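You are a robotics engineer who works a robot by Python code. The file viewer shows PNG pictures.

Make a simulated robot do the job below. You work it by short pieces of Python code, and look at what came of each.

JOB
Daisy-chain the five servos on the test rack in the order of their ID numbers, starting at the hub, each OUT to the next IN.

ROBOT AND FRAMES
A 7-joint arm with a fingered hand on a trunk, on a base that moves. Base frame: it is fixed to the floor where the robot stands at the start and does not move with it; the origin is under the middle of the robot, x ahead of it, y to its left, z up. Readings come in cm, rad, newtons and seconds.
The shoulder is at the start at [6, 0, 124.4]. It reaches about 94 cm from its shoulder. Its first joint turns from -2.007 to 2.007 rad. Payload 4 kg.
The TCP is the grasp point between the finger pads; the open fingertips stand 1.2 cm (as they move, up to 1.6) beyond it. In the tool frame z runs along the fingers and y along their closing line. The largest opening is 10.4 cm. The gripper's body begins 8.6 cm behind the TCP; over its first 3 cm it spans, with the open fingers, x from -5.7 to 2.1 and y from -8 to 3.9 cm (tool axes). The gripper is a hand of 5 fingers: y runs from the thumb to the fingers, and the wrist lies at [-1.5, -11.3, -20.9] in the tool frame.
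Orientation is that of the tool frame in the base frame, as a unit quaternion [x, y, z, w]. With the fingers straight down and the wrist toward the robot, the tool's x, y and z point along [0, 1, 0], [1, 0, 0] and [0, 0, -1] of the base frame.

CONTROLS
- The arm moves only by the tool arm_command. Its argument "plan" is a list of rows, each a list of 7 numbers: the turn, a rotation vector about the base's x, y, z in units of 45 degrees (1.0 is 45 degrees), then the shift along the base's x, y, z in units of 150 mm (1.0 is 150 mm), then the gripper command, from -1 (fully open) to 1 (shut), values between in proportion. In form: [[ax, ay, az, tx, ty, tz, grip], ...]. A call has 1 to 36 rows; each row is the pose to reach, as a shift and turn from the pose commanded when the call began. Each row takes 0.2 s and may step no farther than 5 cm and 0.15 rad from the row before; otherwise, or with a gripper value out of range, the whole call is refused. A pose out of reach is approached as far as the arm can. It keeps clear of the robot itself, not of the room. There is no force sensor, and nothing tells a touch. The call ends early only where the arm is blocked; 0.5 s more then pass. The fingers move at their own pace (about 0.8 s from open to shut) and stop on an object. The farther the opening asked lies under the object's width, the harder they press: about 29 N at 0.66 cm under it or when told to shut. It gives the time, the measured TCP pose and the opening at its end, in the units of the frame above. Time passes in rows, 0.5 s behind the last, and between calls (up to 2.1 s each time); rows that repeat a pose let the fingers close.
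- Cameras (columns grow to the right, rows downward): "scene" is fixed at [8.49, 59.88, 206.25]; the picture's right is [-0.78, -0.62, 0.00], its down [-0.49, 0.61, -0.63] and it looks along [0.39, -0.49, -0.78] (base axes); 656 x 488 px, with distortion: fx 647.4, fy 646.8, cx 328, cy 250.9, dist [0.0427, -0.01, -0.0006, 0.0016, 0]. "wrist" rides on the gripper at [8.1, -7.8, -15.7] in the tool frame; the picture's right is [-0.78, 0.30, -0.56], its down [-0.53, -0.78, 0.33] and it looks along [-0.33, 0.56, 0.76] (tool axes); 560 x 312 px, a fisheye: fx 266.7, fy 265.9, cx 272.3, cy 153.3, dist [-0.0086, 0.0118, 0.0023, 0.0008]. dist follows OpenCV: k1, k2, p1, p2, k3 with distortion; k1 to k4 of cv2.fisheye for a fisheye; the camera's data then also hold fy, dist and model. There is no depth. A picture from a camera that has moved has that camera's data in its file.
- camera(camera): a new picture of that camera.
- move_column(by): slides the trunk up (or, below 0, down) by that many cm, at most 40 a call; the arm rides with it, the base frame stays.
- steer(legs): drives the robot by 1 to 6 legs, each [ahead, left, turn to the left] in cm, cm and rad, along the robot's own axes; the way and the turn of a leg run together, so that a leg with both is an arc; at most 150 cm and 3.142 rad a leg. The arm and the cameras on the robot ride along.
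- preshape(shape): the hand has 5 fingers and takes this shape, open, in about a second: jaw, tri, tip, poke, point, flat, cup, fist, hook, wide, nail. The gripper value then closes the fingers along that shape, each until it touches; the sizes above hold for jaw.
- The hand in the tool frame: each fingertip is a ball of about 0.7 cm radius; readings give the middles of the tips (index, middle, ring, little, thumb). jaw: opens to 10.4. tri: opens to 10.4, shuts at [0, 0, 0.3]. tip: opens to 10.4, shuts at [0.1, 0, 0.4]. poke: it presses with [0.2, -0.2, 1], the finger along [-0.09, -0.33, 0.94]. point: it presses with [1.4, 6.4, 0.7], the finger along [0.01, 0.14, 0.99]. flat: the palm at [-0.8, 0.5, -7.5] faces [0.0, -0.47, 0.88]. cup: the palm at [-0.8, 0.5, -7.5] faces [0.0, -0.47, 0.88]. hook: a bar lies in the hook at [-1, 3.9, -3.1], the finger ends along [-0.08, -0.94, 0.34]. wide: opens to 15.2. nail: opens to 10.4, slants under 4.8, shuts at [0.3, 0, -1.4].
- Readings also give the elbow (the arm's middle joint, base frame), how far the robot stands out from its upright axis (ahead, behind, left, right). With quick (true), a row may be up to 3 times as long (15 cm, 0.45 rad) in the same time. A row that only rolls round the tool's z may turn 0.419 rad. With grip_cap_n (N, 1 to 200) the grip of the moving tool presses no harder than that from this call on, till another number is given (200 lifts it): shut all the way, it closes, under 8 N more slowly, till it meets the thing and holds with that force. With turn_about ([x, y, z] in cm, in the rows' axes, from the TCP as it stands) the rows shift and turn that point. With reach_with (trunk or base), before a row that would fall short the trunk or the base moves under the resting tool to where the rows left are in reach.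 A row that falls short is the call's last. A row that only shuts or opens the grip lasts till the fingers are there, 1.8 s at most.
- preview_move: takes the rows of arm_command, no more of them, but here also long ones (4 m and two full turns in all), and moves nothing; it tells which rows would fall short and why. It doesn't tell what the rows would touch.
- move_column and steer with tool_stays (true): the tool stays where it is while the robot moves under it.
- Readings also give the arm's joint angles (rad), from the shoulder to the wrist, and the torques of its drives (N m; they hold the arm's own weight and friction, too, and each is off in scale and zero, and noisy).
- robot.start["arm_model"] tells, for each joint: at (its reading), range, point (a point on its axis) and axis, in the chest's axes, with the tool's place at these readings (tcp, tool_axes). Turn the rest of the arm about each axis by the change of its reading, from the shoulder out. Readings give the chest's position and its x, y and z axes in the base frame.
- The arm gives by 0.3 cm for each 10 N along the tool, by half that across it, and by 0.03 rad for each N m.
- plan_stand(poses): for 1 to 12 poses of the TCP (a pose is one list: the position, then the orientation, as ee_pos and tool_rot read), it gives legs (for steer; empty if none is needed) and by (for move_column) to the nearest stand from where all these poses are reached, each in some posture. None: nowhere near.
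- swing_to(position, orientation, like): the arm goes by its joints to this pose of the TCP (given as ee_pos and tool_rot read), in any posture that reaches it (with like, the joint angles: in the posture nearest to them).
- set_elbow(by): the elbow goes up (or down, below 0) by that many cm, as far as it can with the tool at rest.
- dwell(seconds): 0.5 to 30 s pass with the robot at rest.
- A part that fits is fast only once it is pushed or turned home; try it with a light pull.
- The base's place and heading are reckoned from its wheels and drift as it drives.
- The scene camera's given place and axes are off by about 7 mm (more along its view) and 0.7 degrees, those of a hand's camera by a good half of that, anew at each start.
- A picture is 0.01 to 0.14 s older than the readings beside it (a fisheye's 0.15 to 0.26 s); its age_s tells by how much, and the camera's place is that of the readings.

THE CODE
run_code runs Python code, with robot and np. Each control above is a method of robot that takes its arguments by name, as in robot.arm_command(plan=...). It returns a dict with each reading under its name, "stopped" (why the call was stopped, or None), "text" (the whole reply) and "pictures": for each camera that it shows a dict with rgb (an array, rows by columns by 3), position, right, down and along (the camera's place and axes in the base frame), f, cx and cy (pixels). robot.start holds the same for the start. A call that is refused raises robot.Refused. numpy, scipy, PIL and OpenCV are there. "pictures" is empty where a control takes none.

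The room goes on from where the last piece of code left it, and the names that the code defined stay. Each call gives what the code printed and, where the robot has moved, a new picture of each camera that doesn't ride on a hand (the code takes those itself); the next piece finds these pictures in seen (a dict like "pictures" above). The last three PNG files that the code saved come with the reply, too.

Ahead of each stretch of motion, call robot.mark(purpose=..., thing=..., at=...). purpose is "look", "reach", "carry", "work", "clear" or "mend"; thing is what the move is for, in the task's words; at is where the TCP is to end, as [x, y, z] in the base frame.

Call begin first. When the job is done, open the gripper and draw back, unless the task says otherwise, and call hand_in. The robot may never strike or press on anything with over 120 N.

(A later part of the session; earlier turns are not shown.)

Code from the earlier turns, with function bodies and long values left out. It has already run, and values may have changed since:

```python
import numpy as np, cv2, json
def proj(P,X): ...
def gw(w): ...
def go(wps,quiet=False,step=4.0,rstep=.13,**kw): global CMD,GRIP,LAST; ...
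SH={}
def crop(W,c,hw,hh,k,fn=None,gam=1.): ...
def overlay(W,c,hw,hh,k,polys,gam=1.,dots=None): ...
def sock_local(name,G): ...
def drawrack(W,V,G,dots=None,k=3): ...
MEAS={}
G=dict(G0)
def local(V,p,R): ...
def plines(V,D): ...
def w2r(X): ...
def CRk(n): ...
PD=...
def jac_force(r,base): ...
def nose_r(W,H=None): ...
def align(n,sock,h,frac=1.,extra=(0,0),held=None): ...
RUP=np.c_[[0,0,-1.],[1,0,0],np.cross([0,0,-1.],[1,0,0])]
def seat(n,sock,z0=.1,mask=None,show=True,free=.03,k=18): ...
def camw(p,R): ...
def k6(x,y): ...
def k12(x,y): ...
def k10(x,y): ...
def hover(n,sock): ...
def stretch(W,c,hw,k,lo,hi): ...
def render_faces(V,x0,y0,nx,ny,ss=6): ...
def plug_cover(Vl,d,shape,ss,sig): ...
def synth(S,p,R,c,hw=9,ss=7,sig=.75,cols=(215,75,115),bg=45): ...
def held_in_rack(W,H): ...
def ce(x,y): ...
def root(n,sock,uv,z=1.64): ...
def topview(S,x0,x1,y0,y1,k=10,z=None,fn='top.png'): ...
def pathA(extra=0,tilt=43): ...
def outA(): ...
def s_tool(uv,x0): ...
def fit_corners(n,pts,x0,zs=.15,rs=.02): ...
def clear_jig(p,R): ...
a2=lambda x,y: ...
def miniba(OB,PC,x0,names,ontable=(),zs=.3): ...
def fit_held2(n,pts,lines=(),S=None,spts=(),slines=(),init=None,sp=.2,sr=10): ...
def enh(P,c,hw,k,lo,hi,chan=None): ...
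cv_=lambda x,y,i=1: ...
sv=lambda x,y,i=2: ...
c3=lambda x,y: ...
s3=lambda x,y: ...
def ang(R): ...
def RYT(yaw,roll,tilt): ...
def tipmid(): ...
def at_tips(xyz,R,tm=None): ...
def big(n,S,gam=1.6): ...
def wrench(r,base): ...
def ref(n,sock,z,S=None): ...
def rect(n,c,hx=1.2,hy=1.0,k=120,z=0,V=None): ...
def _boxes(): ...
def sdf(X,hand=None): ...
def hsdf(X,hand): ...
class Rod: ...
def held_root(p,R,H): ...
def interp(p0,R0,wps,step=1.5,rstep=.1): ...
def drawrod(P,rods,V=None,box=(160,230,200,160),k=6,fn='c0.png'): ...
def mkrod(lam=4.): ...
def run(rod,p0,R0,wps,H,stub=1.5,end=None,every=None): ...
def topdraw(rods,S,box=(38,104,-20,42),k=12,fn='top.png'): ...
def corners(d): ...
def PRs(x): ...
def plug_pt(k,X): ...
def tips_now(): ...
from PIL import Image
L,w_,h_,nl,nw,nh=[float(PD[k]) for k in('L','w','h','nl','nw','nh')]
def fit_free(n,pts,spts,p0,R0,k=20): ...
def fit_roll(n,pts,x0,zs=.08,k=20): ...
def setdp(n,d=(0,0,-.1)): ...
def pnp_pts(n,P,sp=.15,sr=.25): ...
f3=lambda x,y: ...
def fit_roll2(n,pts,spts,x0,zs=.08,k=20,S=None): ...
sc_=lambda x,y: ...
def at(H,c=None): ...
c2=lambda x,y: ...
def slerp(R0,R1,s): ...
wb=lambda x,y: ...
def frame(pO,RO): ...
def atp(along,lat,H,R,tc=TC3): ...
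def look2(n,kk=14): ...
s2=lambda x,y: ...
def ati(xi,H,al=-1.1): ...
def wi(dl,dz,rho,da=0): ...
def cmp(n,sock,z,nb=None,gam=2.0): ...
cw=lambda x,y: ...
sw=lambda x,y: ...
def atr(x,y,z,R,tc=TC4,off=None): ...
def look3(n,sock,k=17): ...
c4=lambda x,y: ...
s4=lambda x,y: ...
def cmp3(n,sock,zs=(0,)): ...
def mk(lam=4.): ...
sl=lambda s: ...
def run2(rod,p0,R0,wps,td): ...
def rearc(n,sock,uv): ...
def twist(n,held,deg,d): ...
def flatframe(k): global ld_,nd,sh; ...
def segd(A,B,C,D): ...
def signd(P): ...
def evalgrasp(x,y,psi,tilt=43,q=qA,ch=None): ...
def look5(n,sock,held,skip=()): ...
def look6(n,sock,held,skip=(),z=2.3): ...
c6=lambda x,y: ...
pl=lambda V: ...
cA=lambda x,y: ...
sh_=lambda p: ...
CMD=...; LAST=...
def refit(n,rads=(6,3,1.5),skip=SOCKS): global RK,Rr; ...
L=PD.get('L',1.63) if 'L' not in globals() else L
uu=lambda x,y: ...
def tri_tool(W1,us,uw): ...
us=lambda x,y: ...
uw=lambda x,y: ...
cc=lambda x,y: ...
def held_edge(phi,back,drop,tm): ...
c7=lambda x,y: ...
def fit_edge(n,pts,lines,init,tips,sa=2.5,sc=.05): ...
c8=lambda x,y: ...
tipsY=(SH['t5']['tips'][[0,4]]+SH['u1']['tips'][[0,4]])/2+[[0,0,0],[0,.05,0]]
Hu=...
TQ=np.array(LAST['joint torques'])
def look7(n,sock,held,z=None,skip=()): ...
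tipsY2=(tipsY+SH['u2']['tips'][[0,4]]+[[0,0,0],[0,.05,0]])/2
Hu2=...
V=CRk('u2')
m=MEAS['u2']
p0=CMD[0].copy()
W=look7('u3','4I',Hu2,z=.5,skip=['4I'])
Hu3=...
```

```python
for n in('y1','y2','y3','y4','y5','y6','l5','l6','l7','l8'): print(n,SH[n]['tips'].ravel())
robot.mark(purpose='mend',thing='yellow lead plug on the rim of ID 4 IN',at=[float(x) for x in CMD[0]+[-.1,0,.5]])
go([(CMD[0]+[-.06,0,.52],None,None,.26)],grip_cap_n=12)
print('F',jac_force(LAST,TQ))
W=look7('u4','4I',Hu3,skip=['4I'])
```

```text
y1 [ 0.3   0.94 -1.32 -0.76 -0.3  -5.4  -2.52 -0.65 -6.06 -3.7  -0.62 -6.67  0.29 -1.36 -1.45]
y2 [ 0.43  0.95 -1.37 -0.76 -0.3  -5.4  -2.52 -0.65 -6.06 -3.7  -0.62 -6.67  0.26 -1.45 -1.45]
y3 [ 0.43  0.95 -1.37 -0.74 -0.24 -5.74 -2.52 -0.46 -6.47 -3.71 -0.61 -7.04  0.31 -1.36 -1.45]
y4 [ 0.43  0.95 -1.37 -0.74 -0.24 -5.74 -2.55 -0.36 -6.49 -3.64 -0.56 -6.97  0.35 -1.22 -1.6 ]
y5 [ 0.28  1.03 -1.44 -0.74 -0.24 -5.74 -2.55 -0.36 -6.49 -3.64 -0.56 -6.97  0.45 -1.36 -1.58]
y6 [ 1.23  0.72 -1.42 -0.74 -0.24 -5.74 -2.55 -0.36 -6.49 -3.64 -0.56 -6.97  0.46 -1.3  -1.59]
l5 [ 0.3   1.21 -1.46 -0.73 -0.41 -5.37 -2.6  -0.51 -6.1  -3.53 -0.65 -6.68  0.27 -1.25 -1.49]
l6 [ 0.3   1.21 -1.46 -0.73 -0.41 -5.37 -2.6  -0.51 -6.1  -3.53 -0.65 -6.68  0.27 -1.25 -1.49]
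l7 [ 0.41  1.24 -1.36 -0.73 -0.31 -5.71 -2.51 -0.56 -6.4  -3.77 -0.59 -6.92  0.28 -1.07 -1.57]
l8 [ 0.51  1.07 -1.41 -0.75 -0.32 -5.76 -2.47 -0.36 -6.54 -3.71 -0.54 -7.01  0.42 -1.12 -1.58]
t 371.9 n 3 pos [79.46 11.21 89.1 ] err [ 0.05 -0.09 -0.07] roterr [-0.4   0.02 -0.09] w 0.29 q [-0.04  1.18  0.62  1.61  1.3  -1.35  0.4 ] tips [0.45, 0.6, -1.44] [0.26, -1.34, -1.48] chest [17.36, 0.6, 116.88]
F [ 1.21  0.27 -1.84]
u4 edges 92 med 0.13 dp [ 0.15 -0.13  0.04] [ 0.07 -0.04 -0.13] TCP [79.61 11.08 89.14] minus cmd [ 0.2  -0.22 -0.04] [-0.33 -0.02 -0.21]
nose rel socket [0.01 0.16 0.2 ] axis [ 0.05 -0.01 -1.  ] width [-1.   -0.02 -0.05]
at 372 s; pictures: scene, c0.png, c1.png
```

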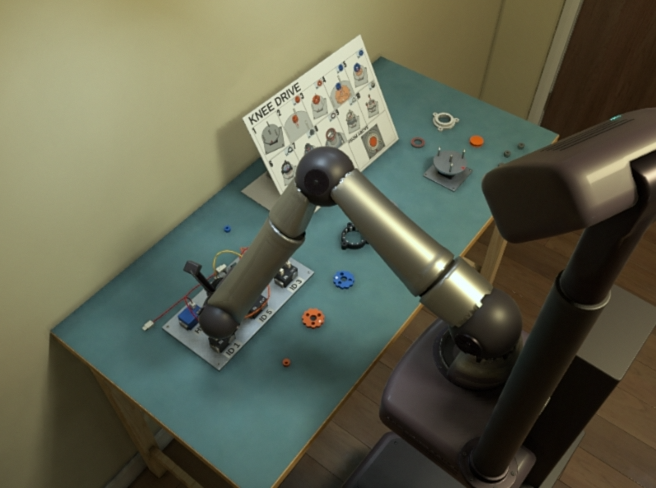

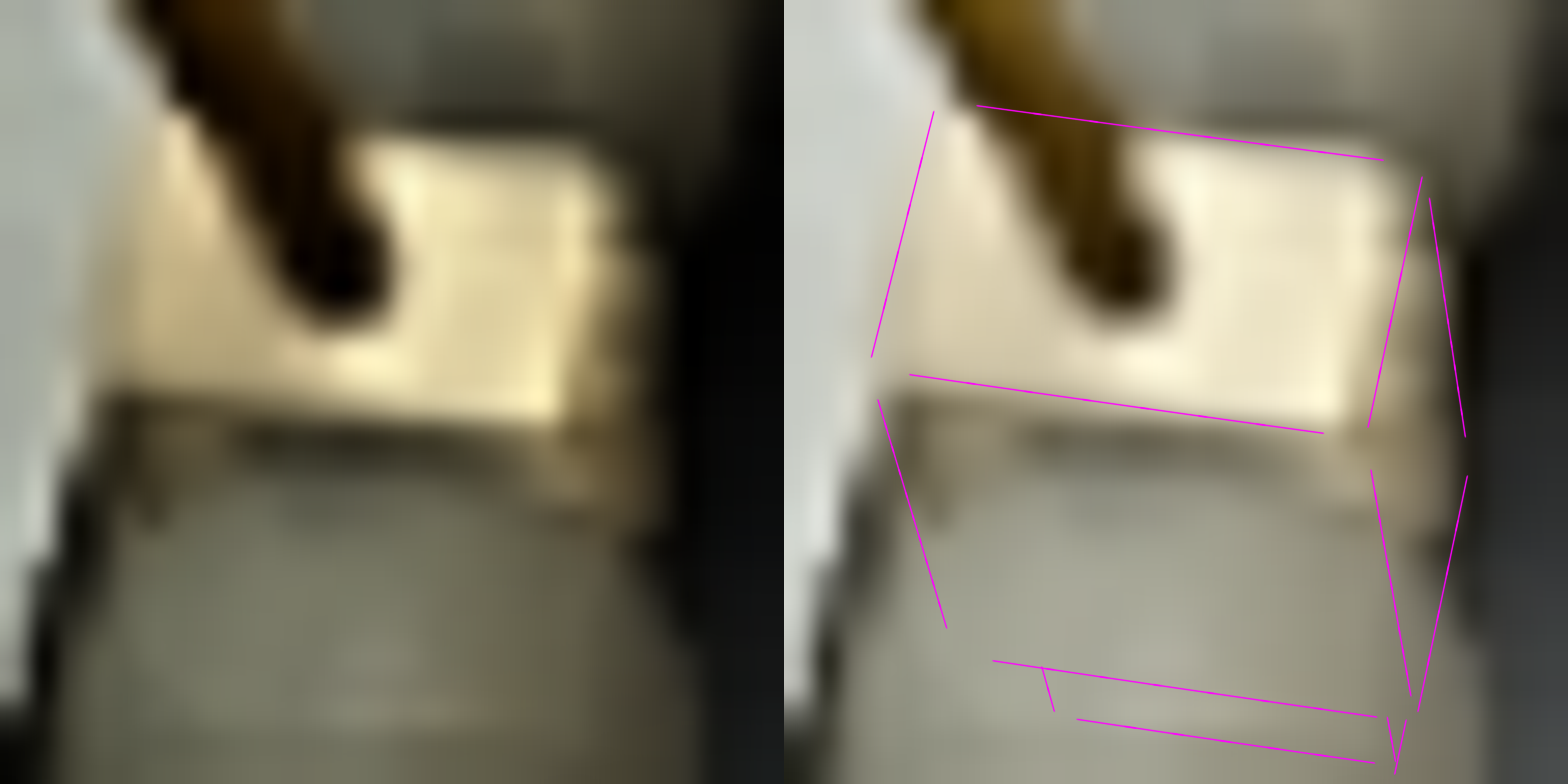

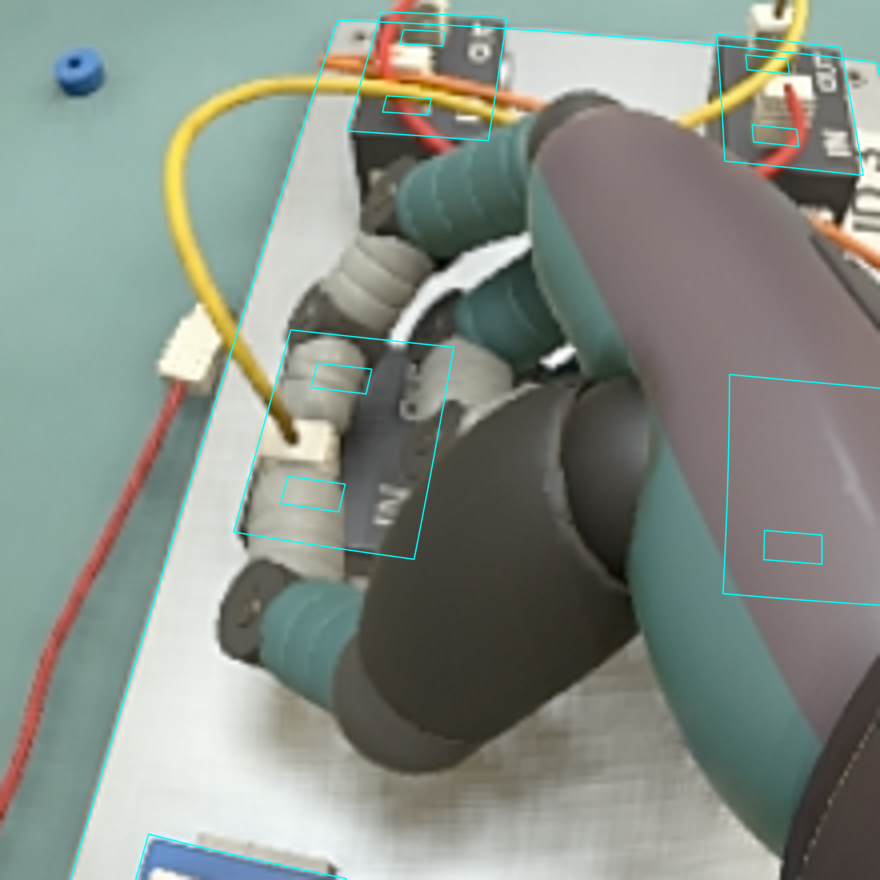

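```python
print(np.round(W['rgb'][187:208,257:284].mean(2)).astype(int))
Hu4=fit_edge('u4',[((-L,w_,h_),c8(560,432),.4),((-L,w_,-h_),c8(618,160),.5),((-L,-w_,-h_),c8(150,105),.7),((-L,-w_,h_),c8(88,385),.5),((0,w_,-h_),c8(672,450),1.2)],[((-L,w_,-h_),(0,w_,-h_),c8(655,340),.5),((-L,-w_,h_),(0,-w_,h_),c8(135,510),1.)],Hu3,W['tips'][[0,4]]+[[0,0,0],[0,.05,0]])
print(nose_r(W,Hu4)[0]-sock_local('4I',G))
# closer look at the slots in the earlier hover picture
W1=SH['u1'];V=CRk('u1')
def slot(V,s,a,b): 
    c=sock_local(s,G);return proj(V,c+np.array([[a,b,0],[a,-b,0],[-a,-b,0],[-a,b,0],[a,b,0]]))
ims=[]
for s in('4I','4O'):
    c=proj(V,sock_local(s,G))[0]
    ims.append(np.vstack([np.array(crop(W1,c,12,7,30,gam=.45)),overlay(W1,c,12,7,30,[slot(V,s,.46,.19),(slot(V,s,G['ra'],G['rb']),(0,255,255))],gam=.45)]))
Image.fromarray(np.hstack(ims)).save('c0.png')
```

```text
[[204 207 215 211 169  44  38  50  66  89 114 125 132 134 122 117 115 115 118 127 120 112 105  99  93  62  37]
 [202 202 207 214 197  80  37  38  52  61  88 113 125 125 114 109 106 106 110 117 111 104  98  92  88  54  31]
 [203 204 206 209 211 206  82  38  45  52  55 110 135 123 103  94  92  92  92  95  96  94  88  86  82  43  20]
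 [204 204 204 205 208 226 155  82  38  45  51 143 204 217 203 186 178 173 169 155 111  83  75  79  73  42  23]
 [205 205 202 202 208 224 199 112  38  41  45 134 211 241 232 226 217 209 206 205 157 104  66  70  54  32  22]
 [204 205 200 199 207 215 216 141  61  37  38  90 169 237 232 231 224 217 217 228 183 114  56  55  34  22  20]
 [201 205 196 194 204 209 211 175 111  37  31  31 108 219 230 226 220 216 217 226 171 105  52  31  20  18  20]
 [200 203 190 187 201 203 202 191 140  39  27  23  93 201 230 227 224 222 220 229 189 140  84  12  17  21  24]
 [200 201 186 185 201 201 199 197 174 109  42  28 101 211 230 223 221 222 223 218 178 137  86  10  20  24  26]
 [200 196 186 185 199 197 195 195 190 175 133 135 174 224 227 221 220 223 226 207 157 119  77  11  22  27  29]
 [201 198 185 181 192 193 193 192 195 209 211 230 236 233 224 221 221 226 231 196 151 112  70  13  25  30  32]
 [202 206 175 158 172 180 183 184 189 198 210 228 235 233 222 221 223 230 233 182 161 123  69  16  28  33  35]
 [204 209 139  92 109 123 131 140 148 157 171 183 195 206 210 216 222 230 231 166 147 111  62  24  35  39  41]
 [207 195 125  84 114 129 129 108  92 101 102  98 104 114 118 132 146 160 169 132 124 107  76  29  38  41  42]
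 [211 155 102  82 109 124 128 119 109 110 108 105 107 112 111 114 123 138 155 147 131 113  84  30  38  43  45]
 [215 107  84  95 104 125 133 139 141 135 135 136 139 140 139 133 131 138 149 152 135 118  88  30  39  43  47]
 [215  71  76 119 111 139 146 151 151 144 142 145 147 150 152 149 144 138 131 123 124 113  82  32  41  47  49]
 [200  67  77 131 144 147 151 155 158 156 155 156 156 156 155 152 147 143 137 134 126  91  51  36  46  50  52]
 [127  65  90 136 148 152 154 159 162 162 162 161 161 159 156 153 149 144 139 138 131 102  66  44  52  56  56]
 [102  79 106 142 153 155 158 161 163 164 163 163 164 163 158 153 150 145 141 140 130 114  85  45  53  58  60]
 [ 70  95 124 144 156 156 159 162 164 163 162 166 167 165 158 154 150 146 142 140 128 118  99  62  58  60  62]]
res [ 0.9 -0.1  0.8 -0.4  0.5  0.1  0.7  0.5  0.3  0.1 -0.7  0.2 -1.1 -0.5  0.4  0.2  0.4 -0.5]
tips in plug [-0.86  0.09 -0.91 -0.82  0.04  0.99] 
nose [4.49 1.43 0.17] axis [ 0.03 -0.03 -1.  ] width [-1.   -0.03 -0.02]
nose sd [0.07 0.07 0.11] rot sd [1.28 1.76 1.8 ]
[-0.01  0.13  0.17]
at 372 s; pictures: c1.png, c0.png
```

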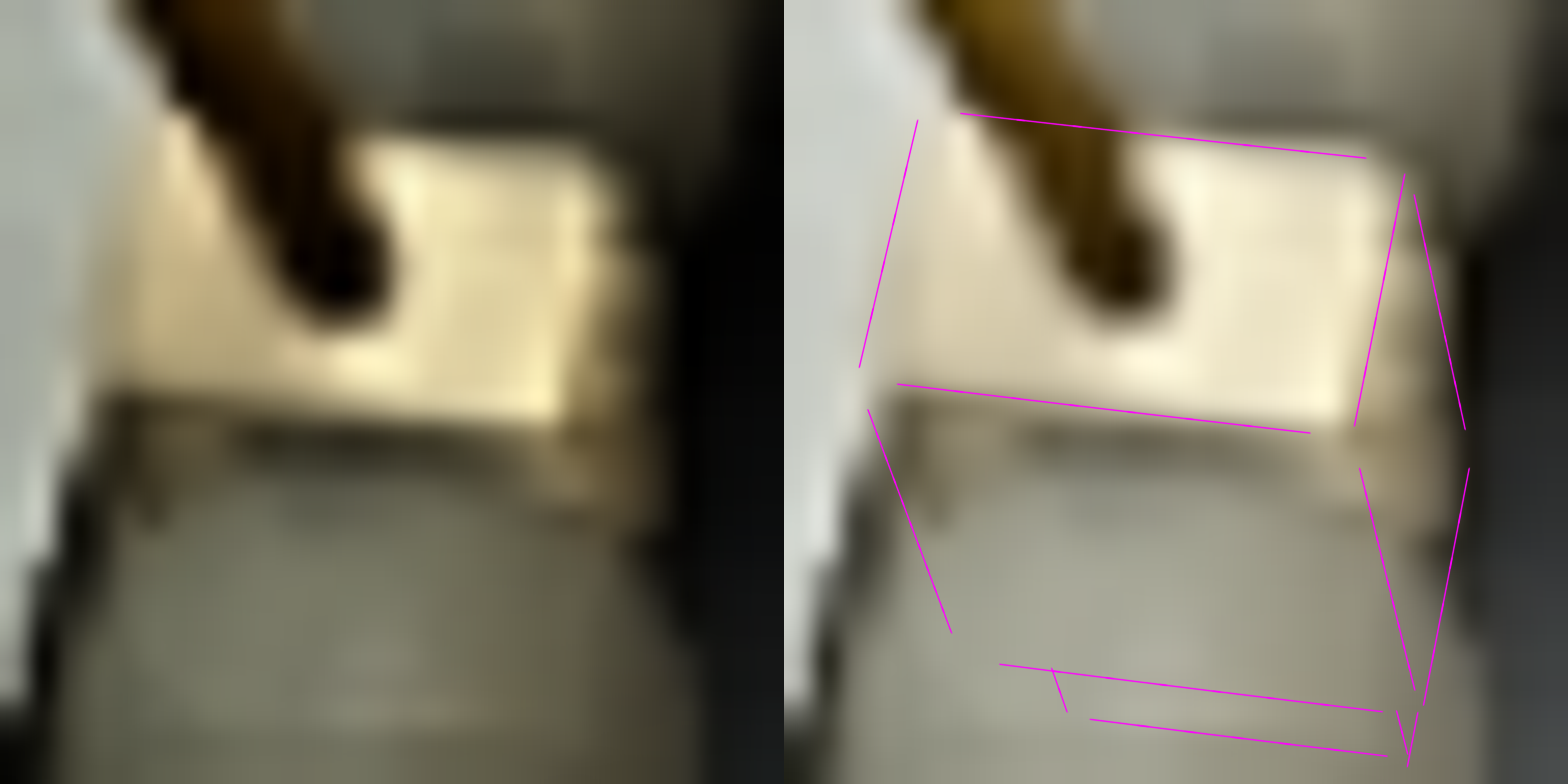

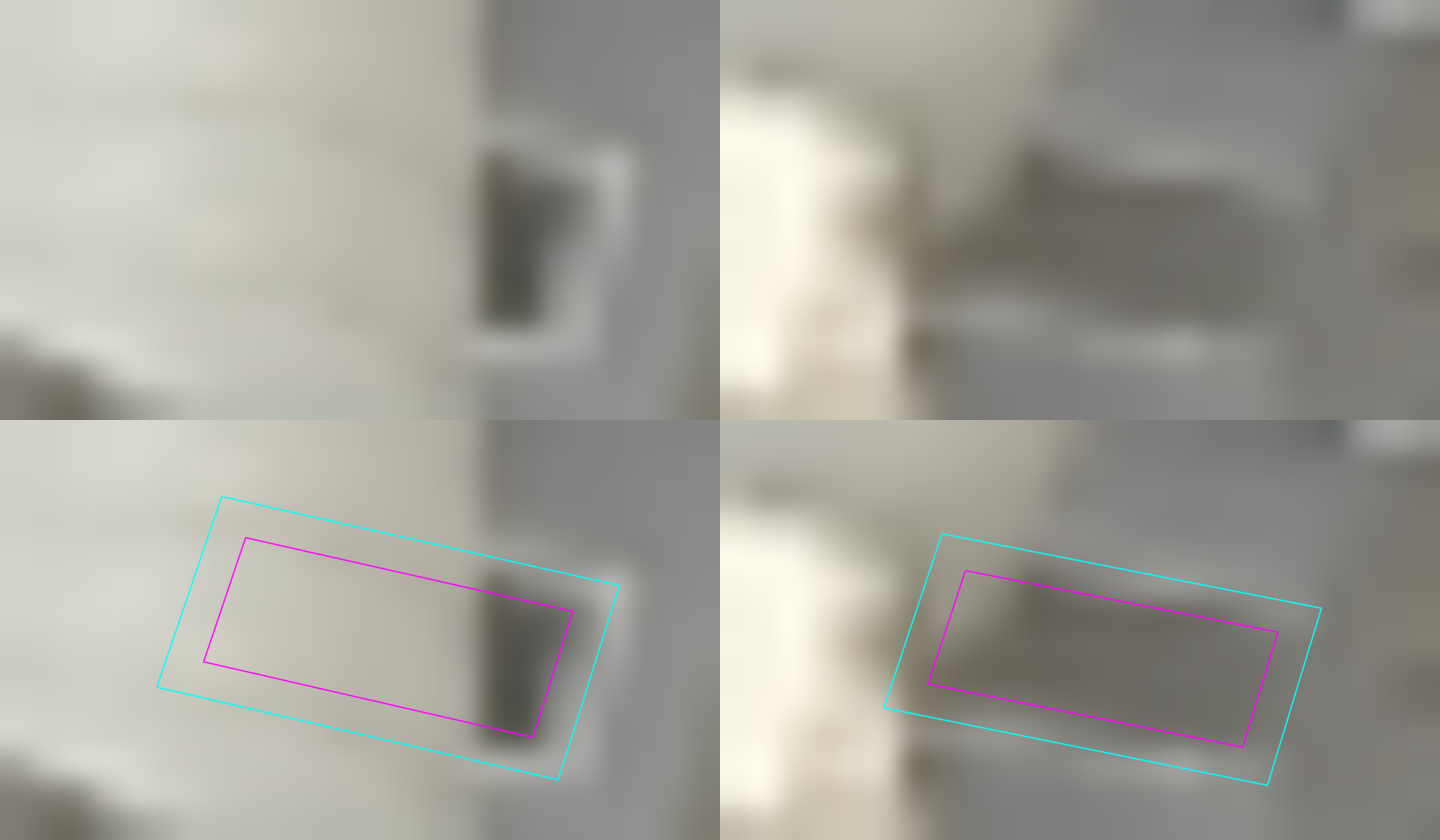

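```python
p,R=align('u4','4I',.0,.7,extra=(-.05,.05))
robot.mark(purpose='work',thing='yellow lead plug into ID 4 IN',at=[float(x) for x in p-[0,0,.8]])
go([(p+[0,0,.15],R,None),(p+[0,0,-.33],R,None,.12)],grip_cap_n=12)
print('F',jac_force(LAST,TQ))
W=look7('u5','4I',Hu4,z=.55,skip=['4I'])
```

```text
turn [ 0.99  1.03 -1.36] nose shift [-0.04 -0.08 -0.17]
t 373.6 n 5 pos [79.47 11.1  88.79] err [ 0.1  -0.1   0.13] roterr [-0.19  0.07 -0.1 ] w 0.29 q [-0.04  1.19  0.63  1.6   1.33 -1.35  0.39] tips [0.33, 0.56, -1.5] [0.26, -1.34, -1.48] chest [17.32, 0.58, 116.89]
F [ 0.29 -1.31  5.76]
u5 edges 87 med 0.14 dp [ 0.09 -0.14 -0.01] [ 0.07 -0.06 -0.1 ] TCP [79.56 10.96 88.78] minus cmd [ 0.19 -0.24  0.13] [-0.13  0.02 -0.2 ]
nose rel socket [-0.06  0.03 -0.16] axis [ 0.01 -0.   -1.  ] width [-1.   -0.01 -0.01]
at 374 s; pictures: scene, c0.png, c1.png
```

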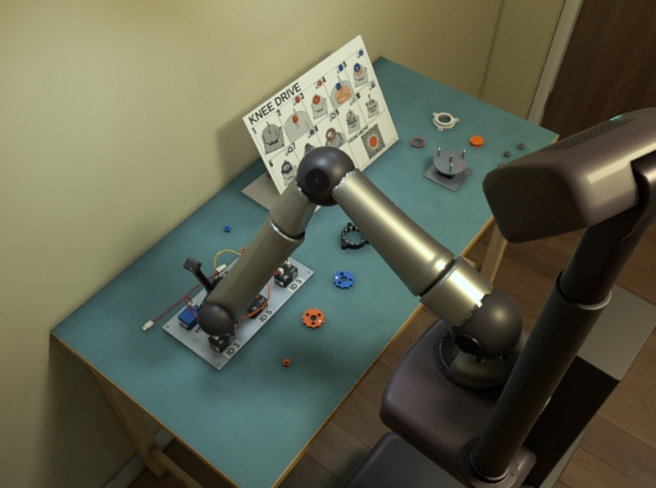

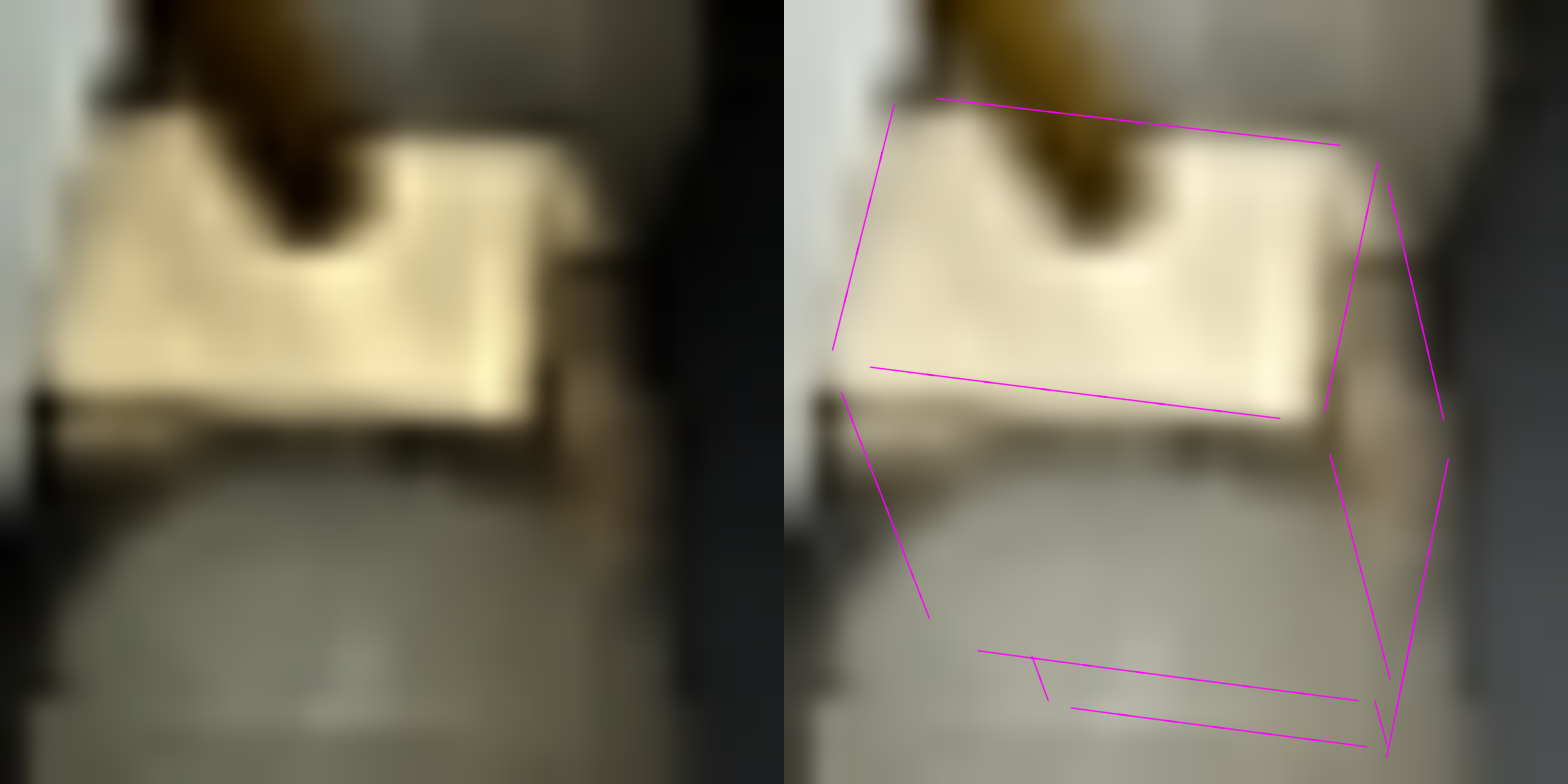

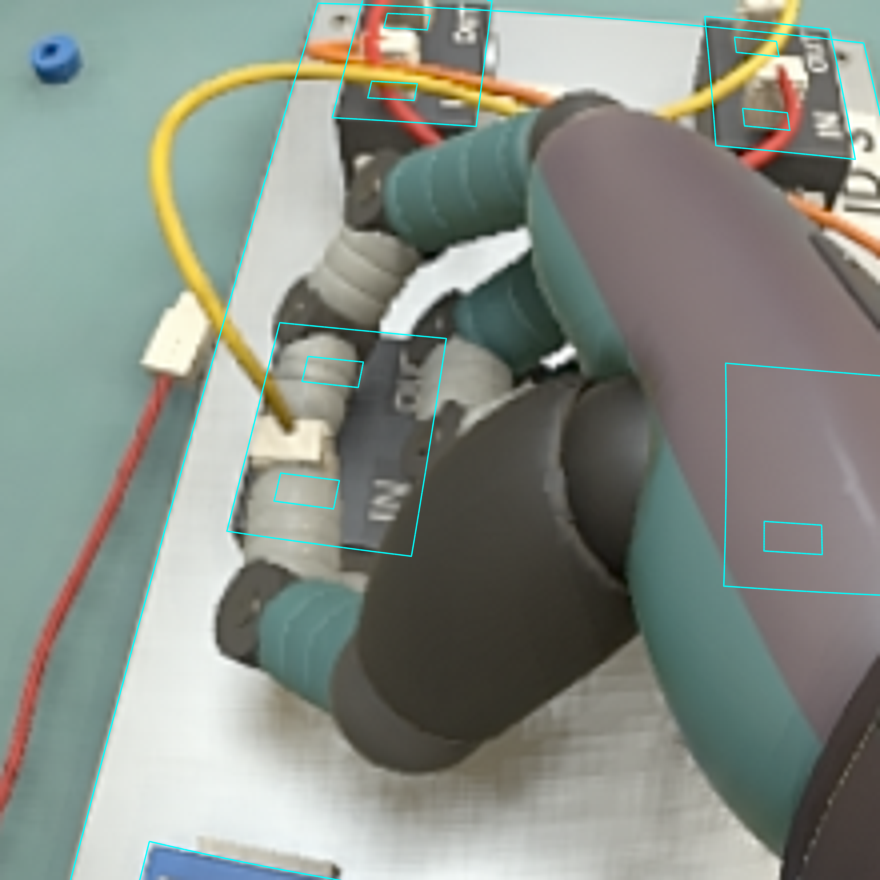

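```python
print(np.round(W['rgb'][187:208,255:282].mean(2)).astype(int))
Hu5=fit_edge('u5',[((-L,w_,h_),c8(522,425),.4),((-L,w_,-h_),c8(565,148),.5),((-L,-w_,-h_),c8(105,108),.6),((-L,-w_,h_),c8(38,392),.5),((0,w_,-h_),c8(658,455),1.)],[((-L,w_,-h_),(0,w_,-h_),c8(620,290),.5)],Hu4,W['tips'][[0,4]]+[[0,0,0],[0,.05,0]])
print(nose_r(W,Hu5)[0]-sock_local('4I',G))
```

```text
[[202 204 208 216 180 118  58  68  47  48  61  75 100 116 126 130 122 117 114 112 115 117 108 101  97  90  43]
 [201 203 206 214 147  92  77 100  65  48  50  66  85 102 113 122 122 113 108 106 105 106 101  96  91  84  33]
 [202 203 207 212 173 157 176 185 129  72  43  57  60  77 107 136 133 124 116 105  93  92  91  90  84  73  34]
 [202 203 208 208 192 188 196 204 169  94  39  45  54 112 173 213 208 204 202 194 170 123  93  83  75  51  33]
 [202 203 205 190 188 193 200 206 200 146  77  34  43 102 176 230 225 222 225 215 185 156 101  76  66  37  34]
 [200 202 205 183 187 196 200 203 214 187 130  55  59 116 178 225 220 217 221 209 173 172 115  74  51  31  35]
 [196 199 204 187 196 204 201 201 209 205 176 120 125 180 216 223 217 215 220 205 159 153 121  76  36  29  36]
 [196 195 199 192 204 211 207 202 206 213 219 218 229 235 230 218 214 216 226 205 138  99  75  47  27  36  40]
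 [195 194 187 197 209 213 209 202 204 209 214 217 231 234 228 218 213 216 230 205 130 111  94  58  27  37  42]
 [194 192 189 206 213 215 213 213 207 209 212 213 223 229 229 223 216 219 233 210 134 111  97  62  30  41  45]
 [194 195 188 212 218 218 218 222 215 213 215 215 220 229 232 230 224 226 236 209 127 112 102  66  34  45  50]
 [198 193 163 200 211 211 210 213 213 213 214 216 219 226 231 230 229 231 238 200 100 127 121  80  42  47  53]
 [198 173  68 130 152 151 147 147 159 172 181 185 185 186 191 199 204 209 224 188  97 133 128 101  68  48  54]
 [196 169  79 140 147 142 143 124 105  96  99 109 108 114 101  81  89  95 109 105  81 123 120 102  77  47  56]
 [190 151  56  92 100 100 106 105 101 101 103 107 107 111 100  82  89  78  78  80  81 106 114 105  81  50  59]
 [179 118  42  55  66  76  88 111 122 129 132 130 130 132 130 126 130 113 104  98  94 103 114 105  81  56  64]
 [161  73  50  55  71  91 114 137 143 143 143 143 141 142 143 143 143 141 135 126 116 119 121 104  79  59  65]
 [145  32  52  55  87 123 143 145 144 146 149 150 149 149 149 149 146 144 138 133 127 123 126 111  85  63  68]
 [138  31  52  77 112 138 146 148 152 156 158 159 157 156 155 153 149 145 140 136 131 128 122 104  83  66  71]
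 [129  39  59 105 131 143 149 153 156 159 161 161 159 161 158 155 150 147 143 137 135 132 119 106  89  68  72]
 [103  49  72 121 139 143 149 155 159 161 162 162 162 166 164 156 152 148 144 139 136 134 120 112  99  69  74]]
res [ 1.1  0.3  0.6 -0.1  1.9  0.3 -0.3  0.4  0.9  0.5 -0.5  0.2 -0.7 -0.9  0.8  0.2  0.2]
tips in plug [-0.77  0.25 -0.89 -0.76  0.1   0.95] 
nose [ 4.4   1.38 -0.12] axis [-0.05  0.   -1.  ] width [-1.   -0.    0.05]
nose sd [0.08 0.07 0.1 ] rot sd [1.27 1.64 1.91]
[-0.1   0.08 -0.12]
at 374 s; pictures: c1.png
```

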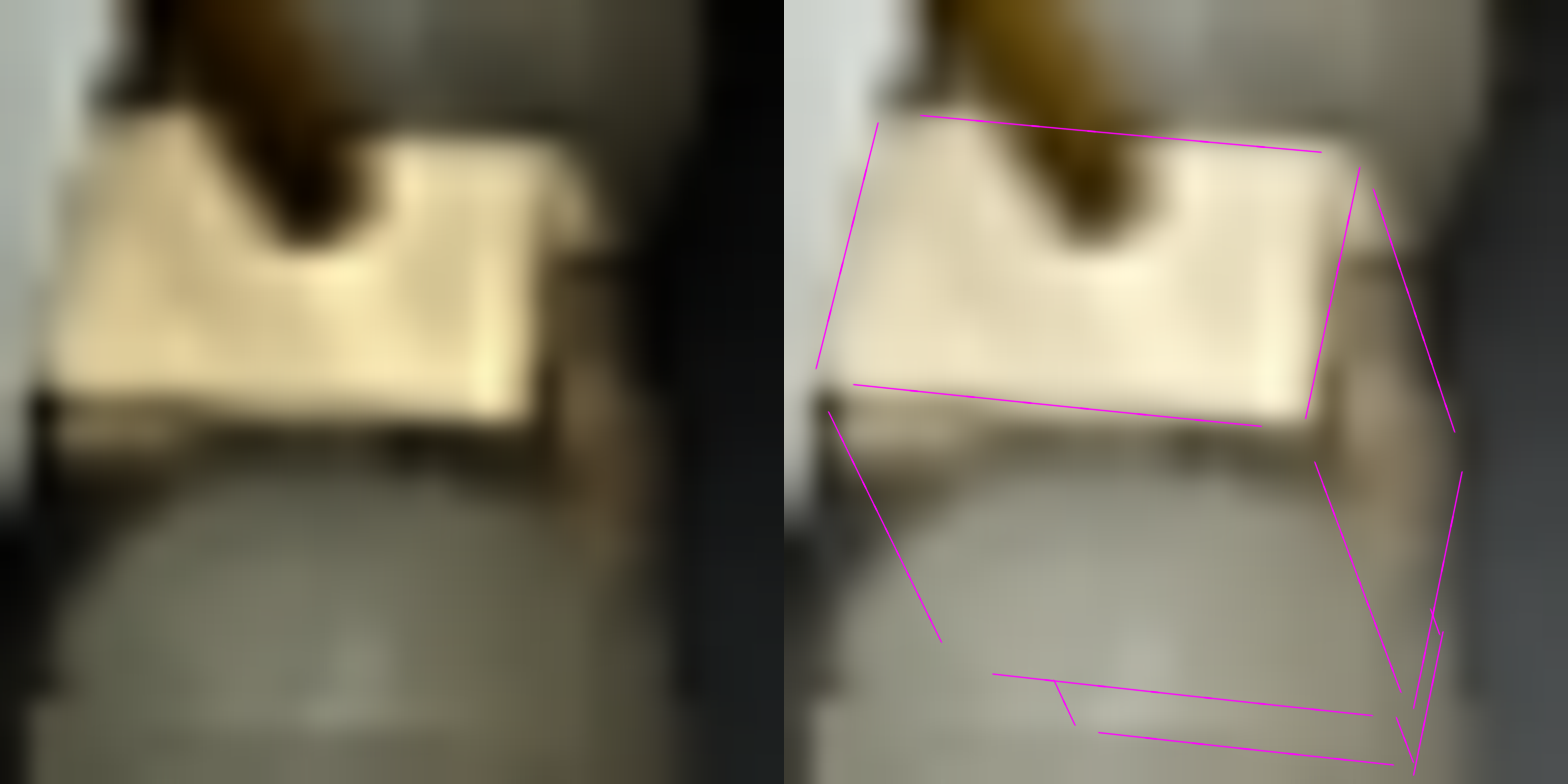

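```python
go([(CMD[0]+[0,.05,-.55],None,None,.14)],grip_cap_n=15)
print('F',jac_force(LAST,TQ))
W=look7('u6','4I',Hu5,z=.25,skip=['4I'])
```

```text
t 375.0 n 4 pos [79.36 10.97 88.12] err [-0.01 -0.28  0.01] roterr [-0.23  0.28  0.01] w 0.29 q [-0.04  1.2   0.62  1.59  1.32 -1.35  0.39] tips [0.33, 0.56, -1.5] [0.4, -1.29, -1.52] chest [17.32, 0.56, 116.87]
F [ 0.11 -1.46  2.91]
u6 edges 87 med 0.14 dp [ 0.22 -0.1   0.26] [ 0.02 -0.1  -0.23] TCP [79.58 10.87 88.38] minus cmd [ 0.2  -0.38  0.27] [-0.2   0.19 -0.22]
nose rel socket [-0.09 -0.01 -0.53] axis [-0.05  0.   -1.  ] width [-1.   -0.    0.05]
at 375 s; pictures: scene, c0.png, c1.png
```

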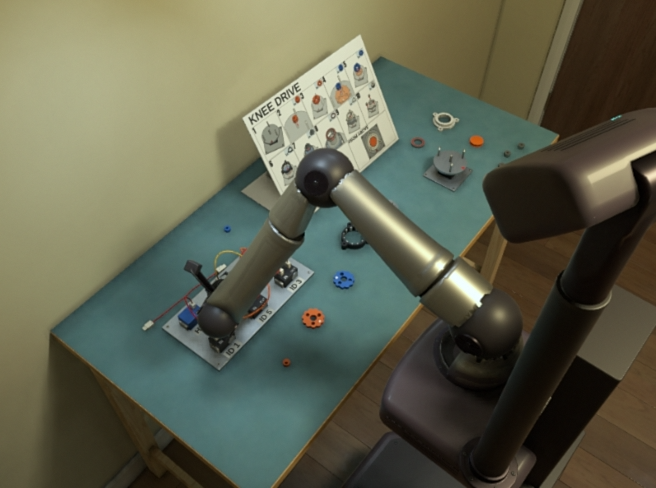

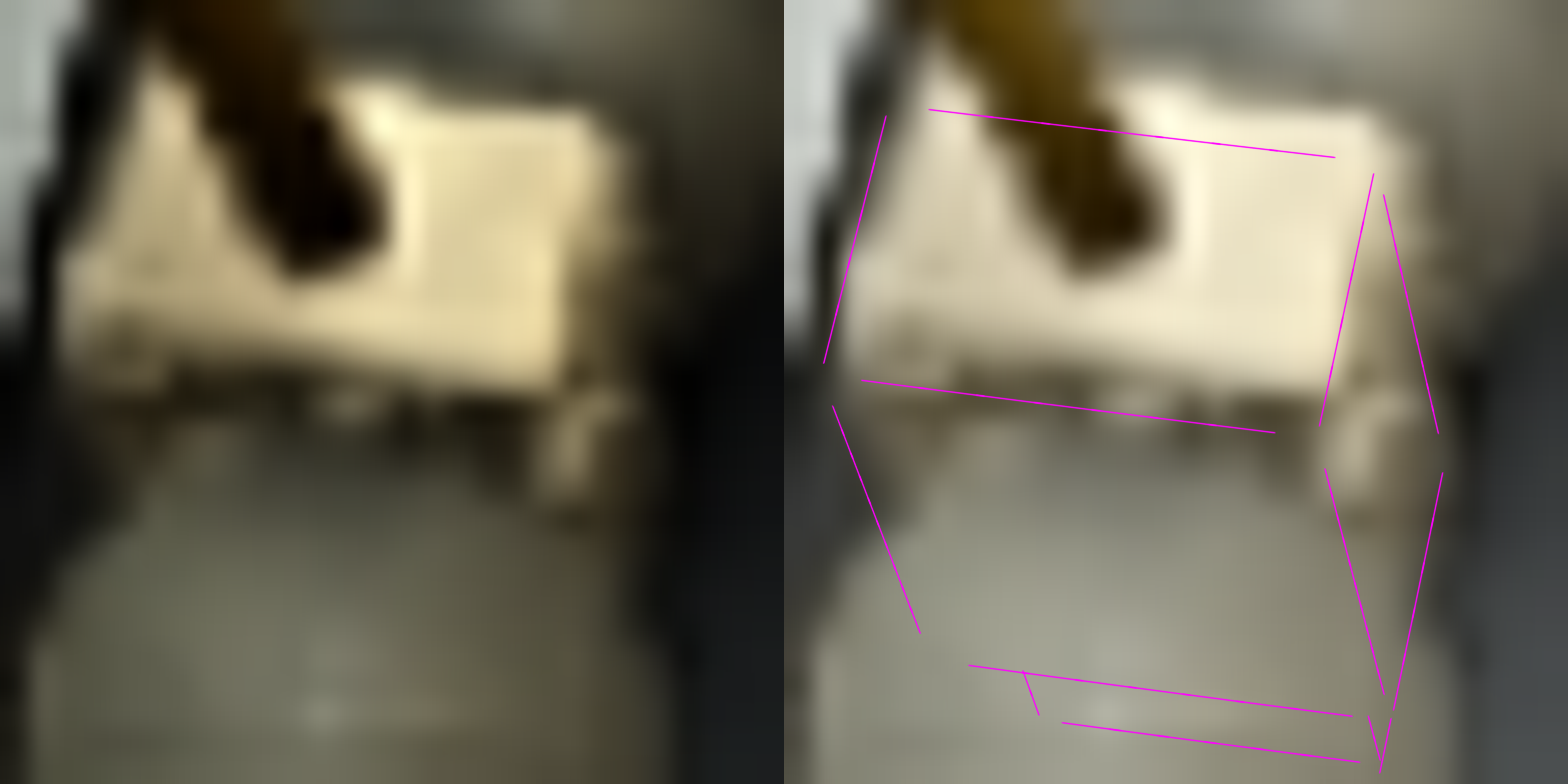

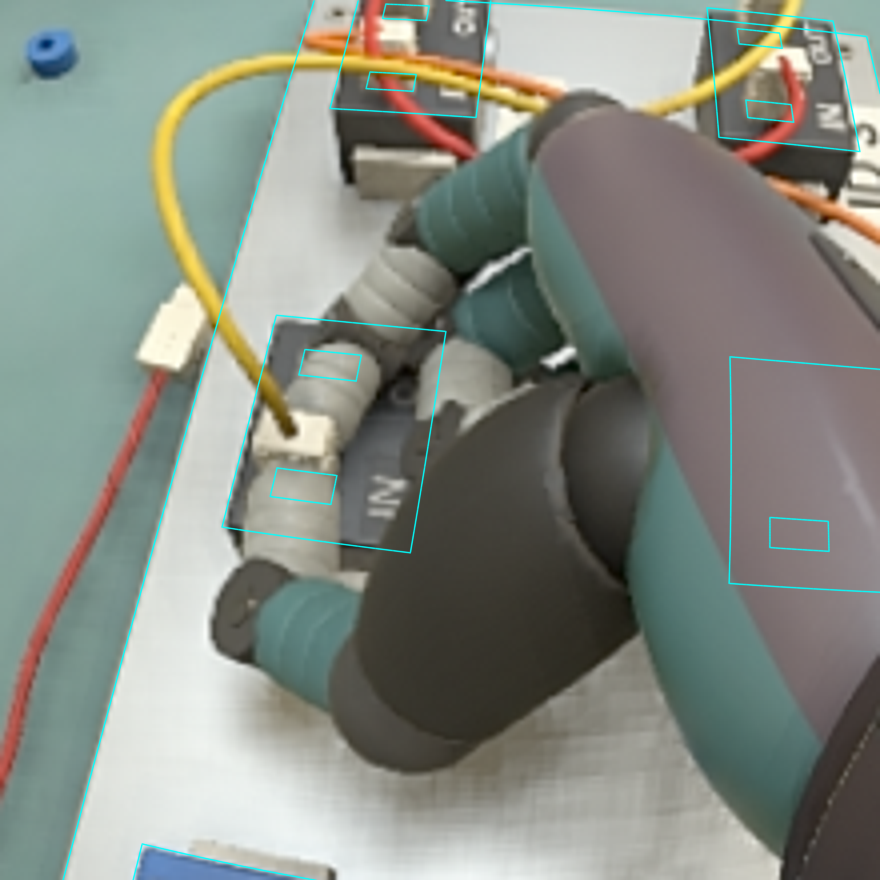

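```python
go([(CMD[0]+[.05,.12,-.6],None,None,.14)],grip_cap_n=15)
print('F',jac_force(LAST,TQ))
W=look7('u7','4I',Hu5,z=0,skip=['4I'])
t=w2r(W['vp']+W['tips']@W['vR'].T)-sock_local('4I',G);print(t)
```

```text
t 376.3 n 5 pos [79.46 11.18 88.1 ] err [ 0.04 -0.19  0.59] roterr [-0.46 -0.18 -0.08] w 0.34 q [-0.04  1.21  0.62  1.58  1.32 -1.35  0.4 ] tips [0.33, 0.56, -1.5] [0.4, -1.29, -1.52] chest [17.2, 0.47, 116.97]
F [-3.31 -3.82 16.93]
u7 edges 88 med 0.17 dp [ 0.16 -0.27  0.05] [ 0.1  -0.05 -0.26] TCP [79.62 10.91 88.15] minus cmd [ 0.2  -0.46  0.64] [-0.36 -0.23 -0.34]
nose rel socket [-0.04  0.03 -0.76] axis [-0.05  0.   -1.  ] width [-1.    0.    0.05]
[[-0.22 -0.87  0.76]
 [-3.89  0.31  3.16]
 [-5.62  0.68  2.51]
 [-6.86  0.84  2.1 ]
 [ 0.    0.97  0.87]]
at 376 s; pictures: scene, c0.png, c1.png
```

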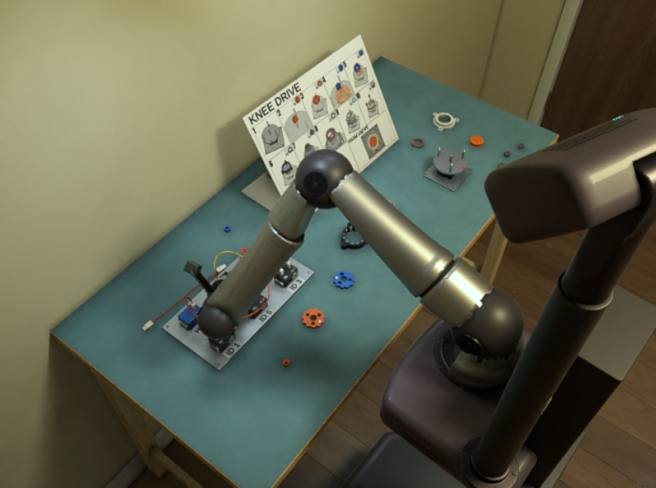

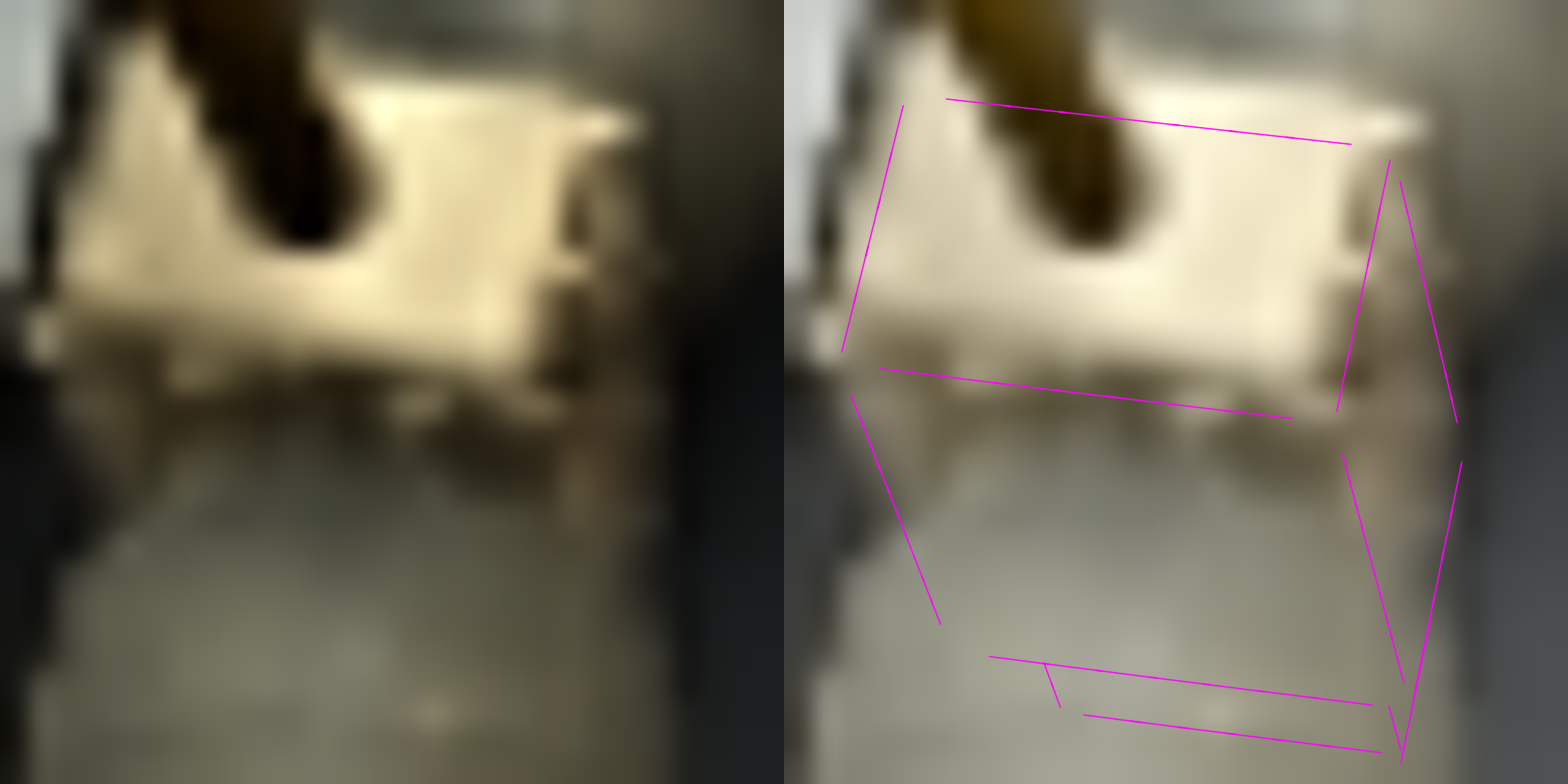

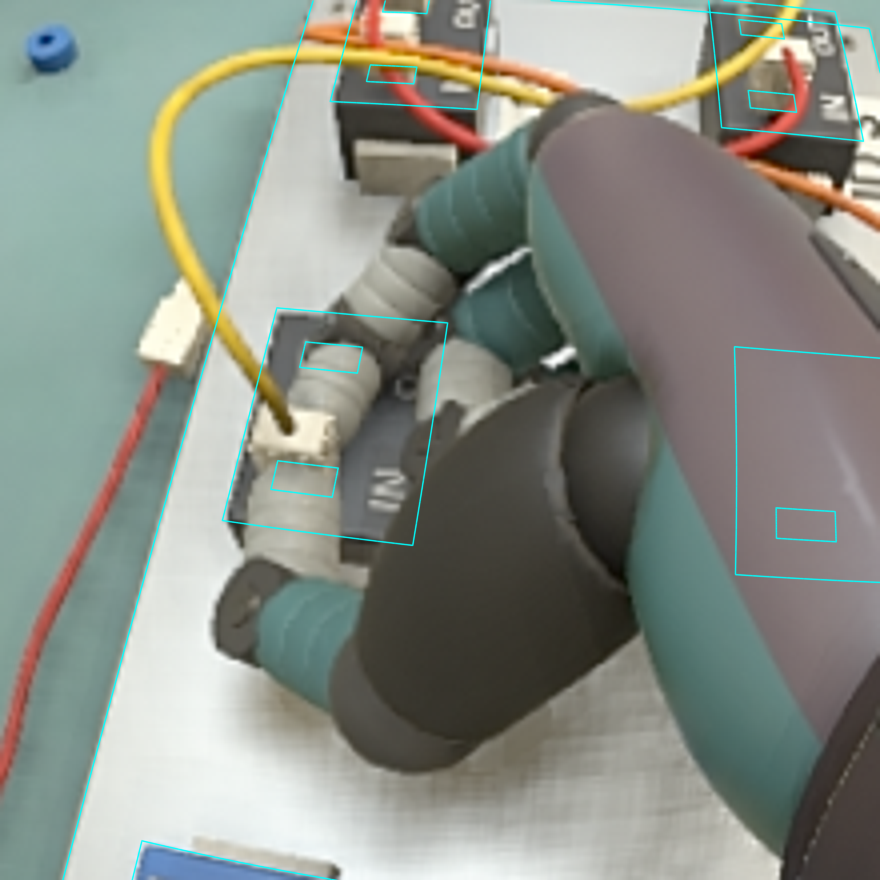

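```python
p0=CMD[0].copy()
robot.mark(purpose='mend',thing='yellow lead plug in ID 4 IN, fingers slid down',at=[float(x) for x in p0+[0,-.15,1.5]])
go([(p0+[0,-.15,.62],None,None,.32),(None,None,gw(1.6)),(None,None,None),(p0+[0.03,-.2,1.55],None,None,.45)],grip_cap_n=8)
print('F',jac_force(LAST,TQ))
W=look7('u8','4I',Hu5,z=0.3,skip=['4I'])
t=w2r(W['vp']+W['tips']@W['vR'].T)-sock_local('4I',G);print(t[[0,4]])
V=CRk('u8');s0=sock_local('4I',G);c=proj(V,s0+[0,0,1])[0]
Image.fromarray(np.hstack([np.array(crop(W,c,18,18,22,gam=1.5)),overlay(W,c,18,18,22,plines(local(V,s0+[0,0,.3],RUP),PD),gam=1.)])).save('c0.png')
```

```text
t 378.6 n 7 pos [79.51 11.   89.02] err [ 0.06 -0.17 -0.04] roterr [-0.3   0.18 -0.14] w 1.78 q [-0.04  1.18  0.63  1.6   1.33 -1.35  0.38] tips [0.23, 1.6, -1.32] [0.27, -1.61, -1.47] chest [17.33, 0.75, 116.9]
F [ 2.52  0.3  -2.55]
u8 edges 87 med 0.12 dp [ 0.21 -0.15 -0.11] [ 0.11 -0.1  -0.15] TCP [79.72 10.85 88.91] minus cmd [ 0.27 -0.32 -0.15] [-0.19  0.09 -0.29]
nose rel socket [ 0.06 -0.04  0.  ] axis [-0.05  0.   -1.  ] width [-1.    0.    0.05]
[[-0.18 -1.97  1.28]
 [ 0.08  1.23  1.51]]
at 379 s; pictures: scene, c1.png, c0.png
```

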